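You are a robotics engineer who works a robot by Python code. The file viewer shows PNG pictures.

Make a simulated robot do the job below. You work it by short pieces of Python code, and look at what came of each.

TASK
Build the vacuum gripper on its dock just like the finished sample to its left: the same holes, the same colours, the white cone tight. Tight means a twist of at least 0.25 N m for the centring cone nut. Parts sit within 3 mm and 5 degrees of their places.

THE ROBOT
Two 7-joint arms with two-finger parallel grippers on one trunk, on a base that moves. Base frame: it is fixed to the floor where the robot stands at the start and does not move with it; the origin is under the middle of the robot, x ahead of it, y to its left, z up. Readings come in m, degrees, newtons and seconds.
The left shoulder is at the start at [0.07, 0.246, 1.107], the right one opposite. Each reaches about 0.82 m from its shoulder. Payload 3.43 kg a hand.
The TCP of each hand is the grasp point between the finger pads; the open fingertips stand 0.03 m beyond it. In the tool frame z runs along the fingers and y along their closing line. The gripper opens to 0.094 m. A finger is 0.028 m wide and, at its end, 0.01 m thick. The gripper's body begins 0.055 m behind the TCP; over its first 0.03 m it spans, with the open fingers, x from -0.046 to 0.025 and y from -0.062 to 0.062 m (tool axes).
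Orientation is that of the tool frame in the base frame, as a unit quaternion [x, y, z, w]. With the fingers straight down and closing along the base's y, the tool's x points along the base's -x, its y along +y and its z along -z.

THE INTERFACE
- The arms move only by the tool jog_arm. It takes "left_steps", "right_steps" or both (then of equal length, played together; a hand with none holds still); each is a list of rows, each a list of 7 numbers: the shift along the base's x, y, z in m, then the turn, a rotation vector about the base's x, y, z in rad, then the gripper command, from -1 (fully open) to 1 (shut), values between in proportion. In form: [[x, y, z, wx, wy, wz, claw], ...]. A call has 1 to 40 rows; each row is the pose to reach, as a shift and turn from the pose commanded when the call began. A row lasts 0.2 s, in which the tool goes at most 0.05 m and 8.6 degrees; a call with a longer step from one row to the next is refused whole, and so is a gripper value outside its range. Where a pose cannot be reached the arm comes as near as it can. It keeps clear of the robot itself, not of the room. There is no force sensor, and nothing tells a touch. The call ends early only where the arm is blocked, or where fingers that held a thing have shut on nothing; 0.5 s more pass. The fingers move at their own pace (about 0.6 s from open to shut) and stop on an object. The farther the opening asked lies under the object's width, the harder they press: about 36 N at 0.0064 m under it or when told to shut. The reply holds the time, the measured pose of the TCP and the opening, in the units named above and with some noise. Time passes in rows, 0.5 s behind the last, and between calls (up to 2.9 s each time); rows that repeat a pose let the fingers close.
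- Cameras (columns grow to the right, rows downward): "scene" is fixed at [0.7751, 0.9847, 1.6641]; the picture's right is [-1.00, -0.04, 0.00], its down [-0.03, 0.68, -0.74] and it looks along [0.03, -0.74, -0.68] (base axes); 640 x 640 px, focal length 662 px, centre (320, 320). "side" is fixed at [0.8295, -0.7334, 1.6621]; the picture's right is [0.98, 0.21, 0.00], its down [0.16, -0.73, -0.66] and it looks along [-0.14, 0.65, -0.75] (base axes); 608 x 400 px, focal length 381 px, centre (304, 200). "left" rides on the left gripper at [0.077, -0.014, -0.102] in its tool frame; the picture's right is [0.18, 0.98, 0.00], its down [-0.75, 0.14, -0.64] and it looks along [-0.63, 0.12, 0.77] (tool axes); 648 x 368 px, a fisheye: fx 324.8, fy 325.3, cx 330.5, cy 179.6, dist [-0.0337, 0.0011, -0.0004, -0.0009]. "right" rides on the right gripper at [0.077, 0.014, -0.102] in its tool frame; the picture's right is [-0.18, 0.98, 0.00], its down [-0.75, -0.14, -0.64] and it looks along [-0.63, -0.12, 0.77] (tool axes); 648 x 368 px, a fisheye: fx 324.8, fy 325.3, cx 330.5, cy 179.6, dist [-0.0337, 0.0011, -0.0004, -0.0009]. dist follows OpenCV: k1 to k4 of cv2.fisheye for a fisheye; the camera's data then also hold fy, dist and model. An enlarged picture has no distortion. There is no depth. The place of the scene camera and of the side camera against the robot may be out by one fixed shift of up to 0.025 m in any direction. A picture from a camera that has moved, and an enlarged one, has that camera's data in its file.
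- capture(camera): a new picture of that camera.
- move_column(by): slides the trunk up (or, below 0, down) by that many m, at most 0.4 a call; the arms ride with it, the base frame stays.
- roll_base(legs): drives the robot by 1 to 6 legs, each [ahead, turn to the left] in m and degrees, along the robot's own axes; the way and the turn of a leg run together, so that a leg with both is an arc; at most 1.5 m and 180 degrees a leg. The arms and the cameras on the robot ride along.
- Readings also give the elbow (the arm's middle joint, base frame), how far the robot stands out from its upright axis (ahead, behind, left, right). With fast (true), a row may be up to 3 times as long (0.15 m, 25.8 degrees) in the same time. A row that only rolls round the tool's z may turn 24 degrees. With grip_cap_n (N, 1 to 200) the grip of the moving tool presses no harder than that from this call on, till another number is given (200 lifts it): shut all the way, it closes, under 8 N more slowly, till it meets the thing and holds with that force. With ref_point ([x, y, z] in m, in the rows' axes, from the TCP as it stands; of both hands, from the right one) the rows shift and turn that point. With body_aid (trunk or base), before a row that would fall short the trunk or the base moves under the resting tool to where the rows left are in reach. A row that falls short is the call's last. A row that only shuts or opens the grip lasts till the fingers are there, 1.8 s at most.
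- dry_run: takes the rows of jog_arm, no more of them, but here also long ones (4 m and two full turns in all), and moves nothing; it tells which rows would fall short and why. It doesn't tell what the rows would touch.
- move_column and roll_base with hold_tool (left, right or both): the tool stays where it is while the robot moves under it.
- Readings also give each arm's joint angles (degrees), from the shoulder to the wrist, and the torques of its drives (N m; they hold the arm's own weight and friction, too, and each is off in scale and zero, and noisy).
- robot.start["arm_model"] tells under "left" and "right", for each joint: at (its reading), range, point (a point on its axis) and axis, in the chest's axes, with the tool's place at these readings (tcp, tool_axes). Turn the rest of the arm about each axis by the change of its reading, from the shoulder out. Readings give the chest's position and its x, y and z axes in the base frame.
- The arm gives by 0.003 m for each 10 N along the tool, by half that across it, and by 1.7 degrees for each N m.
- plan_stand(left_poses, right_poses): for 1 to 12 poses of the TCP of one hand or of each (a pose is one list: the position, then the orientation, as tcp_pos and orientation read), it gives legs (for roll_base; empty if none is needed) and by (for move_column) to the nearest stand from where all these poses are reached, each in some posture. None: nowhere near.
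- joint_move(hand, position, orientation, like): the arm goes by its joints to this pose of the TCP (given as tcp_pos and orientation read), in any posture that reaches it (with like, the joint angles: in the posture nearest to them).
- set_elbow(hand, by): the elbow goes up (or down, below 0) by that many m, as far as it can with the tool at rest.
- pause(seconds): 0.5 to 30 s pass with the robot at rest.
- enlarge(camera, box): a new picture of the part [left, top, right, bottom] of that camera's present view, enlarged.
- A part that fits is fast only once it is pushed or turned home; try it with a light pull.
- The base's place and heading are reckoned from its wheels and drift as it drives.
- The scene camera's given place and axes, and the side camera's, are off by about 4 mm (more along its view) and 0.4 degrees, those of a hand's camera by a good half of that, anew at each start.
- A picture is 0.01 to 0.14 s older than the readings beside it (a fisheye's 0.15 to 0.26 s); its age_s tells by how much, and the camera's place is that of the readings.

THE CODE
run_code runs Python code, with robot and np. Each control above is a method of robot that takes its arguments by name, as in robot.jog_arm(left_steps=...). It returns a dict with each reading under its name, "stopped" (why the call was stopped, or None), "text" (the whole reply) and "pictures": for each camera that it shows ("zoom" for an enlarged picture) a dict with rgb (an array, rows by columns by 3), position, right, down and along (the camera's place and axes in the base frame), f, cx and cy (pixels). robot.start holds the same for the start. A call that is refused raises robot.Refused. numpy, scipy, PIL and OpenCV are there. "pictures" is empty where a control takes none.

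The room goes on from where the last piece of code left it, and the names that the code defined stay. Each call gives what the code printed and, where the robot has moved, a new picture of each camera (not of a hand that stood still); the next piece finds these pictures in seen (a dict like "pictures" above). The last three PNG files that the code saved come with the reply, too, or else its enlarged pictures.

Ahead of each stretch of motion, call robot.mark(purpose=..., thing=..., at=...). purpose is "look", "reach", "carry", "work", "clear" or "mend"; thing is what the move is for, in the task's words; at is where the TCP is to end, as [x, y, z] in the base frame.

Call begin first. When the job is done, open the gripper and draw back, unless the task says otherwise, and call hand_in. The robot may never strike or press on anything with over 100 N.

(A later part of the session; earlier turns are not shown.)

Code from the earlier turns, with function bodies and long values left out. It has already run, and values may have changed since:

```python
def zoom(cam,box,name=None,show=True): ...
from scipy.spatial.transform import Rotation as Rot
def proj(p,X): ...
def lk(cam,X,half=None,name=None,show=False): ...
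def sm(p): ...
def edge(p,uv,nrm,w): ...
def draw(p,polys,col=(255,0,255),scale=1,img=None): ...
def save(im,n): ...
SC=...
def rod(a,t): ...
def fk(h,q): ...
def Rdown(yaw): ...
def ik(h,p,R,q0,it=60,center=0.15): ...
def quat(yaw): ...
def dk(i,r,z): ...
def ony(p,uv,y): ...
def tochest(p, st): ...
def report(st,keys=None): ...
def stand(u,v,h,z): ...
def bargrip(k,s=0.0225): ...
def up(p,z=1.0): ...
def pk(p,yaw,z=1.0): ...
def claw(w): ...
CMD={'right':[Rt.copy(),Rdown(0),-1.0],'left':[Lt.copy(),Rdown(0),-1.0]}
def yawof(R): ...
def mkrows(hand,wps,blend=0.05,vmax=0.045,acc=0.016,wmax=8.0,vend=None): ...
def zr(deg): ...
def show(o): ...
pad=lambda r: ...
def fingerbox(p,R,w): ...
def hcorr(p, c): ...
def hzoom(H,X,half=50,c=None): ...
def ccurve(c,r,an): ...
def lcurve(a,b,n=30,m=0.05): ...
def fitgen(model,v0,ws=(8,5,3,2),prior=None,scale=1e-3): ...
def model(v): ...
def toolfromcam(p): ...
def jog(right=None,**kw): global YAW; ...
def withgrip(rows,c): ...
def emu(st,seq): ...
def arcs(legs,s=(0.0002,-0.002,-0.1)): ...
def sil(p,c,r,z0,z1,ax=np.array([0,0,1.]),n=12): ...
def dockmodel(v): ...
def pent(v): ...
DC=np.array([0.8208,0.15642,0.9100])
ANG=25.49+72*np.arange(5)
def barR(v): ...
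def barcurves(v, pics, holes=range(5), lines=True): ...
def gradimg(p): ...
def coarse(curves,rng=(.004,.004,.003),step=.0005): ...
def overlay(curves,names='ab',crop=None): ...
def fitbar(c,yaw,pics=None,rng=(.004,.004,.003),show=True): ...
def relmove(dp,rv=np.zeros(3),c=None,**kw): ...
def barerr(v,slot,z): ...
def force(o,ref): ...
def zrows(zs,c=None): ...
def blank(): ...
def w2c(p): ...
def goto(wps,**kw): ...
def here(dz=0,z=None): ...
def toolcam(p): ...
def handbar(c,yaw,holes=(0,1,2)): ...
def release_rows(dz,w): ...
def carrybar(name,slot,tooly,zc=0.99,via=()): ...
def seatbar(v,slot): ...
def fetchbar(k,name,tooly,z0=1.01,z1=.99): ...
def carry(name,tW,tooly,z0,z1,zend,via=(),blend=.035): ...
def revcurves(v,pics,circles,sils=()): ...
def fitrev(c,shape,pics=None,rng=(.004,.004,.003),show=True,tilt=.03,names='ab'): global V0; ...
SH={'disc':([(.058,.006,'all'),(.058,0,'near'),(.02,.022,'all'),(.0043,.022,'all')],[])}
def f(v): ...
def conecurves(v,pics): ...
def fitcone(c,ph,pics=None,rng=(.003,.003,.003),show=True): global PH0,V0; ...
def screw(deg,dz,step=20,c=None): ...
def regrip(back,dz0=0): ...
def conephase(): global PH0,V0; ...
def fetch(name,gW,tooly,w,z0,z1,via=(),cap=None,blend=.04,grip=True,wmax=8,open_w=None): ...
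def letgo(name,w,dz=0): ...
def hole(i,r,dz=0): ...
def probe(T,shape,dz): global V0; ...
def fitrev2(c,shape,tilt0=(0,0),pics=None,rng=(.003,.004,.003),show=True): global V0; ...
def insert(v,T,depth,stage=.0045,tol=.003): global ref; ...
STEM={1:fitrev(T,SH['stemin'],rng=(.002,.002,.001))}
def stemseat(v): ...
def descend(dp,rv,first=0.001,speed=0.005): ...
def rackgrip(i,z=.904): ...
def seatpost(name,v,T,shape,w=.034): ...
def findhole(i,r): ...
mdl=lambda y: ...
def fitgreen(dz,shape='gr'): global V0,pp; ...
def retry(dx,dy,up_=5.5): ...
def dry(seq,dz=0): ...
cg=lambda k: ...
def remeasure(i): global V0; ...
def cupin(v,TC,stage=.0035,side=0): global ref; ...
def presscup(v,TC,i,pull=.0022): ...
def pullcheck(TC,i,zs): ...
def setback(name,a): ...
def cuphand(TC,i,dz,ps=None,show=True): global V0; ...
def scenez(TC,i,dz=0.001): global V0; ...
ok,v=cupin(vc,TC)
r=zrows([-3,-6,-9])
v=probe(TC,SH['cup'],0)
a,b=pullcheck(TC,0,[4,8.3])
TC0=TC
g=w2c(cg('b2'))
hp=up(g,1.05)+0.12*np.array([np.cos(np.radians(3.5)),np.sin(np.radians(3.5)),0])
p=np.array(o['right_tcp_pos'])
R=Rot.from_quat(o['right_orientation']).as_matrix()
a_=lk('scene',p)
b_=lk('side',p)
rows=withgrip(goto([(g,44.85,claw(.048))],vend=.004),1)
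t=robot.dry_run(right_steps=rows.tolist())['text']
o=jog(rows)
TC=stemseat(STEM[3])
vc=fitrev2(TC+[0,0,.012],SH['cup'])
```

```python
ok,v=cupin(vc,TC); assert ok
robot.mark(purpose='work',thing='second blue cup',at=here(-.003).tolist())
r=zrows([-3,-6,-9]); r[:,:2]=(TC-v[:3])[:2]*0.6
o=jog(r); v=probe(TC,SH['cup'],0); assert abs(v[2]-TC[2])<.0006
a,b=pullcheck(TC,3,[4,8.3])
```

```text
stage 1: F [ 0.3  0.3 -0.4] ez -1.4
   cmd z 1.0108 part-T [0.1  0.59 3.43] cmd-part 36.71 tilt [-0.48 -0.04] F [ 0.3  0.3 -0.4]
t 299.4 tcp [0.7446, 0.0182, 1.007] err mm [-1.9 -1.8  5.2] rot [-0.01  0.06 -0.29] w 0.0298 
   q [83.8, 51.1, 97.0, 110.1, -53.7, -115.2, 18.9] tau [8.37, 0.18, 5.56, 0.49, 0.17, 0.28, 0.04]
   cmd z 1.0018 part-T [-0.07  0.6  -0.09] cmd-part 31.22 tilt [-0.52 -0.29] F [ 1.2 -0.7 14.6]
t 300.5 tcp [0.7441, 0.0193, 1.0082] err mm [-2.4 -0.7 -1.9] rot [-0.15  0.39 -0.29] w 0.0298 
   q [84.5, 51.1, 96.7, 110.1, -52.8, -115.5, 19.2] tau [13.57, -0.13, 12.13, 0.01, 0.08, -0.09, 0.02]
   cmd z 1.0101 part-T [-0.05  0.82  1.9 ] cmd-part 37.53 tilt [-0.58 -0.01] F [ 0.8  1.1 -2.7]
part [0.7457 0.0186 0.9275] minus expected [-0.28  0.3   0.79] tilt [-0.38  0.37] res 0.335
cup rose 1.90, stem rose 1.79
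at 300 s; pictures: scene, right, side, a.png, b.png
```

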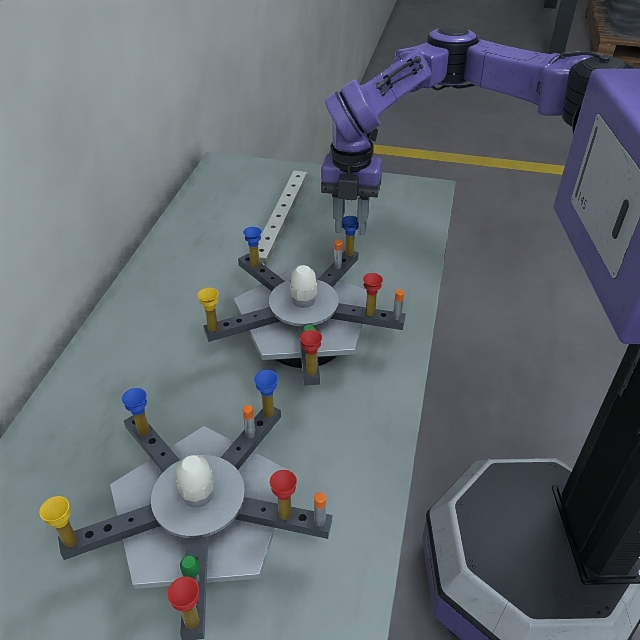

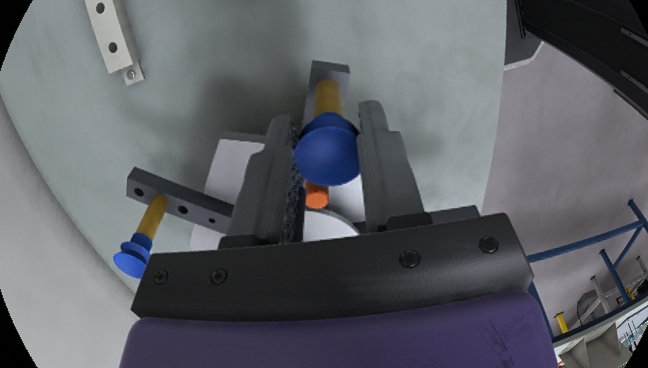

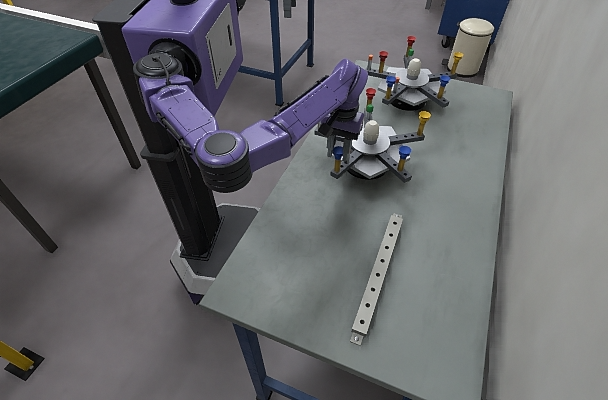

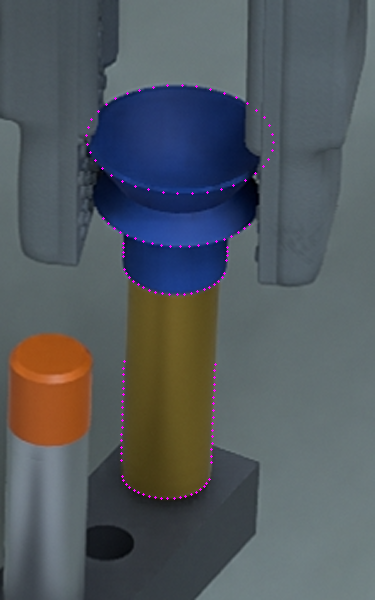

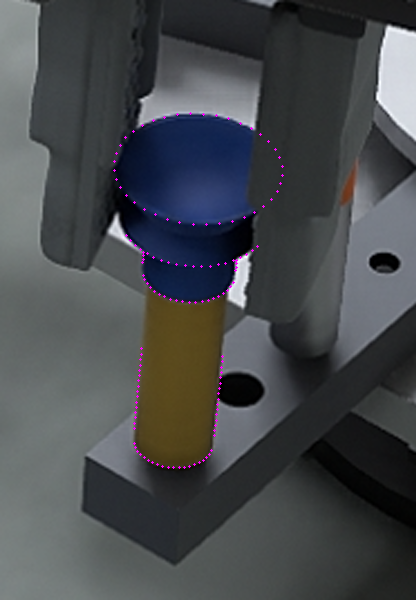

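```python
end=np.array([.62,-.12,1.10])
robot.mark(purpose='clear',thing='second blue cup',at=end.tolist())
jog(release_rows(-a/1000-.0017,.046),quiet=True)
rows=goto([(here(z=1.07),None,None),(end,70,-1)],blend=.02)
t=robot.dry_run(right_steps=rows.tolist())['text']; assert 'every' in t,t
o=jog(rows)
layout=[('yellow',0,.157,'cup'),('red',1,.157,'cup'),('red',2,.113,'cup'),('blue',3,.157,'cup'),('blue',4,.135,'cup'),('green',1,.113,'grin'),('orange',2,.157,'orin'),('orange',3,.113,'orin')]
offS=np.r_[SC[:2]-DC[:2],0]
for nm,i,r,sh in layout:
    for lab,off in(('built ',0*offS),('sample',offS)):
        c=dk(i,r,.926+(.045 if sh=='cup' else 0))+off
        print(lab,nm,i,r,end=' '); v=fitrev(c,SH[sh],rng=(.002,.002,.002),show=False)
        p=fitrev.pics[1]; u=proj(p,v[:3]+[0,0,{'cup':.024,'grin':.04,'orin':.048}[sh]]).astype(int); print('        colour',p['rgb'][u[1]-2:u[1]+3,u[0]-2:u[0]+3].mean((0,1)).round())
for i in range(5): v=fitbar(dk(i,.0625,.926),ANG[i],rng=(.001,.001,.001),show=False); print('    off',((v[:3]-dk(i,.0625,.926))*1000).round(2),round(np.degrees(v[3])-ANG[i],2))
fitrev(dk(0,0,.926),(SH['disc'][0][:2],[]),rng=(.001,.001,.001),show=False)
fitcone(dk(0,0,.948),-185,rng=(.0005,.0005,.001),show=False)
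zoom('scene',[185,190,425,430],'a'); zoom('scene',[30,350,350,640],'b'); zoom('side',[270,30,500,190],'c')
```

```text
t 303.8 tcp [0.6173, -0.1222, 1.0998] err mm [-2.7 -2.2 -0.2] rot [ 0.32 -0.06 -0.2 ] w 0.0927 
   q [99.5, 91.1, 99.7, 137.1, -29.2, -129.1, 27.7] tau [5.23, -1.78, 8.78, -1.42, 0.08, -0.12, 0.04]
built  yellow 0 0.157 part [0.9627 0.2249 0.9708] minus expected [ 0.21  0.94 -0.23] tilt [-0.03  0.16] res 0.135
        colour [181. 147.  50.]
sample yellow 0 0.157 part [1.0729 0.6    0.9715] minus expected [-0.01  0.16  0.48] tilt [0.05 0.02] res 0.155
        colour [184. 150.  52.]
built  red 1 0.157 part [0.8002 0.3126 0.9707] minus expected [-0.16  0.51 -0.27] tilt [-0.22 -0.13] res 0.195
        colour [154.  60.  61.]
sample red 1 0.157 part [0.9108 0.688  0.9714] minus expected [0.08 0.03 0.38] tilt [0.01 0.02] res 0.245
        colour [155.  59.  60.]
built  red 2 0.113 part [0.7098 0.1769 0.9709] minus expected [ 0.08 -0.1  -0.11] tilt [ 0.1  -0.21] res 0.1
        colour [156.  62.  63.]
sample red 2 0.113 part [0.8202 0.5529 0.9713] minus expected [0.11 0.02 0.3 ] tilt [-0.    0.04] res 0.19
        colour [155.  61.  62.]
built  blue 3 0.157 part [0.7449 0.0183 0.9707] minus expected [-0.99 -0.16 -0.26] tilt [ 0.11 -0.19] res 0.14500000000000002
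        colour [ 54.  80. 153.]
sample blue 3 0.157 part [0.8563 0.3945 0.9714] minus expected [0.06 0.16 0.43] tilt [0.06 0.01] res 0.2
        colour [ 56.  83. 156.]
built  blue 4 0.135 part [0.9137 0.0587 0.9713] minus expected [0.   0.27 0.26] tilt [ 0.05 -0.03] res 0.13
        colour [ 53.  81. 155.]
sample blue 4 0.135 part [1.0241 0.4346 0.9715] minus expected [0.   0.26 0.5 ] tilt [ 0.14 -0.04] res 0.12
        colour [ 53.  81. 155.]
built  green 1 0.113 part [0.8058 0.2689 0.9258] minus expected [-0.27  0.41 -0.24] tilt [ 0.25 -0.06] res 0.54
        colour [35. 92. 51.]
sample green 1 0.113 part [0.9166 0.6443 0.9263] minus expected [ 0.12 -0.04  0.27] tilt [-0.11 -0.05] res 0.245
        colour [35. 92. 51.]
built  orange 2 0.157 part [0.6666 0.1854 0.9257] minus expected [ 0.19  0.37 -0.27] tilt [ 0.08 -0.2 ] res 0.22
        colour [152.  75.  39.]
sample orange 2 0.157 part [0.7769 0.5611 0.9264] minus expected [0.07 0.15 0.44] tilt [0.01 0.06] res 0.245
        colour [129.  59.  22.]
built  orange 3 0.113 part [0.7666 0.0572 0.9259] minus expected [-0.29  0.03 -0.09] tilt [ 0.14 -0.19] res 0.2
        colour [177.  94.  52.]
sample orange 3 0.113 part [0.8773 0.4332 0.9265] minus expected [0.08 0.23 0.45] tilt [-0.03 -0.  ] res 0.16
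        colour [124.  60.  26.]
bar [0.8774 0.1836 0.926 ] yaw,pitch,roll [25.74  0.23 -0.25] res 0.33
    off [ 0.18  0.31 -0.05] 0.25
bar [0.8127 0.2188 0.9259] yaw,pitch,roll [97.5  -0.   -0.09] res 0.495
    off [ 0.04  0.42 -0.13] 0.01
bar [0.7596 0.1681 0.926 ] yaw,pitch,roll [169.55   0.27   0.01] res 0.30500000000000005
    off [0.27 0.24 0.01] 0.06
bar [0.7909 0.1013 0.926 ] yaw,pitch,roll [241.21   0.2    0.3 ] res 0.33999999999999997
    off [-0.06 -0.21 -0.04] -0.28
bar [0.864  0.1113 0.9261] yaw,pitch,roll [313.56  -0.03   0.12] res 0.31999999999999995
    off [0.17 0.22 0.07] 0.07
part [0.8208 0.1568 0.926 ] minus expected [0.04 0.33 0.01] tilt [-0.01 -0.02] res 0.14500000000000002
cone [0.8207 0.1565 0.9479] minus expected [-0.06  0.11 -0.09] tilt,phase [   0.1     0.01 -185.  ] res 0.88
at 304 s; pictures: scene, right, side, a.png, b.png, c.png
```

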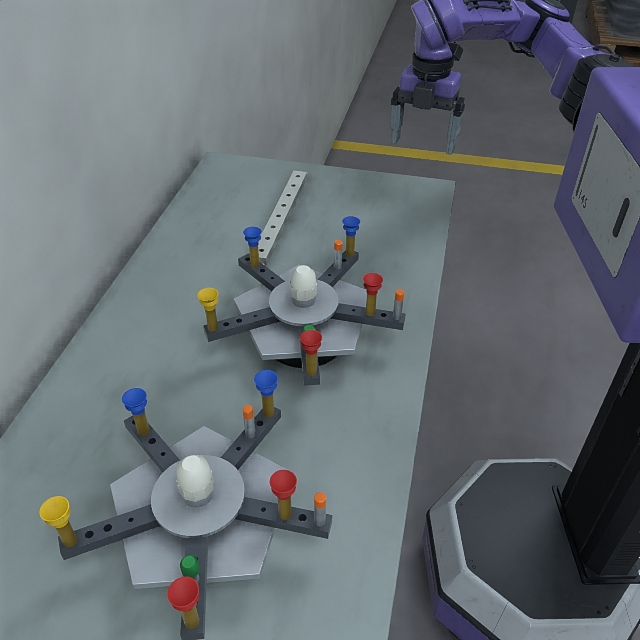

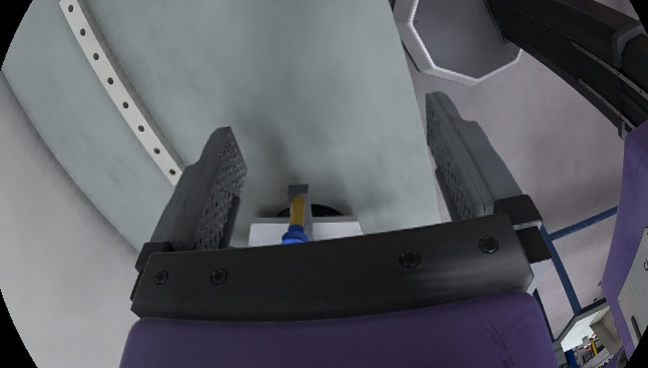

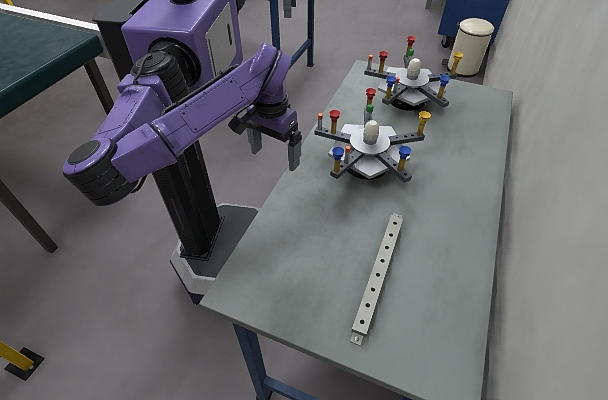

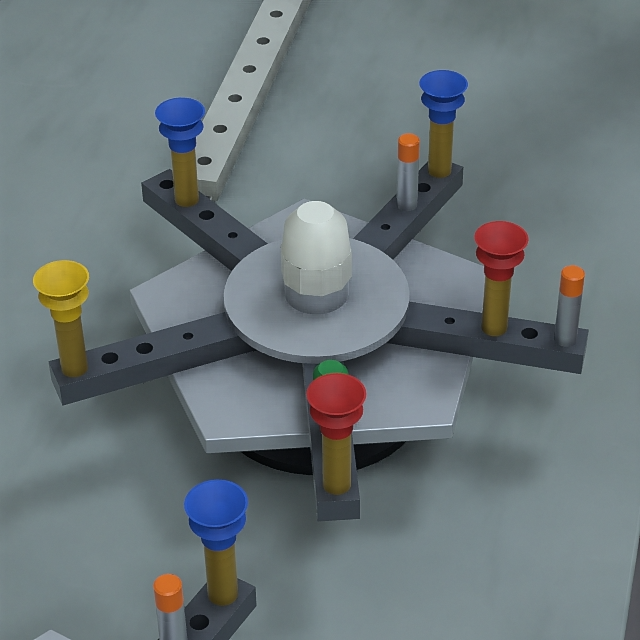

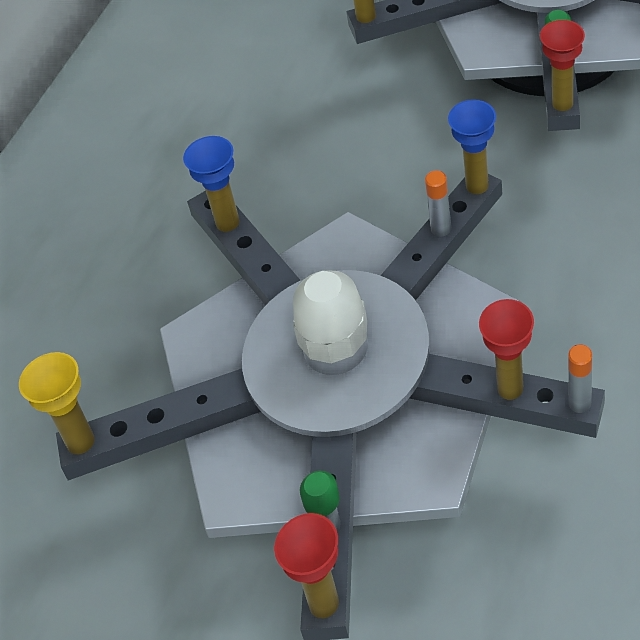

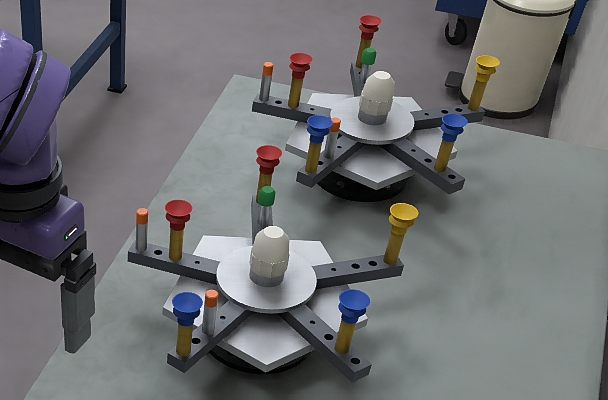

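Request:
hand_in()

```text
Handed in.
```

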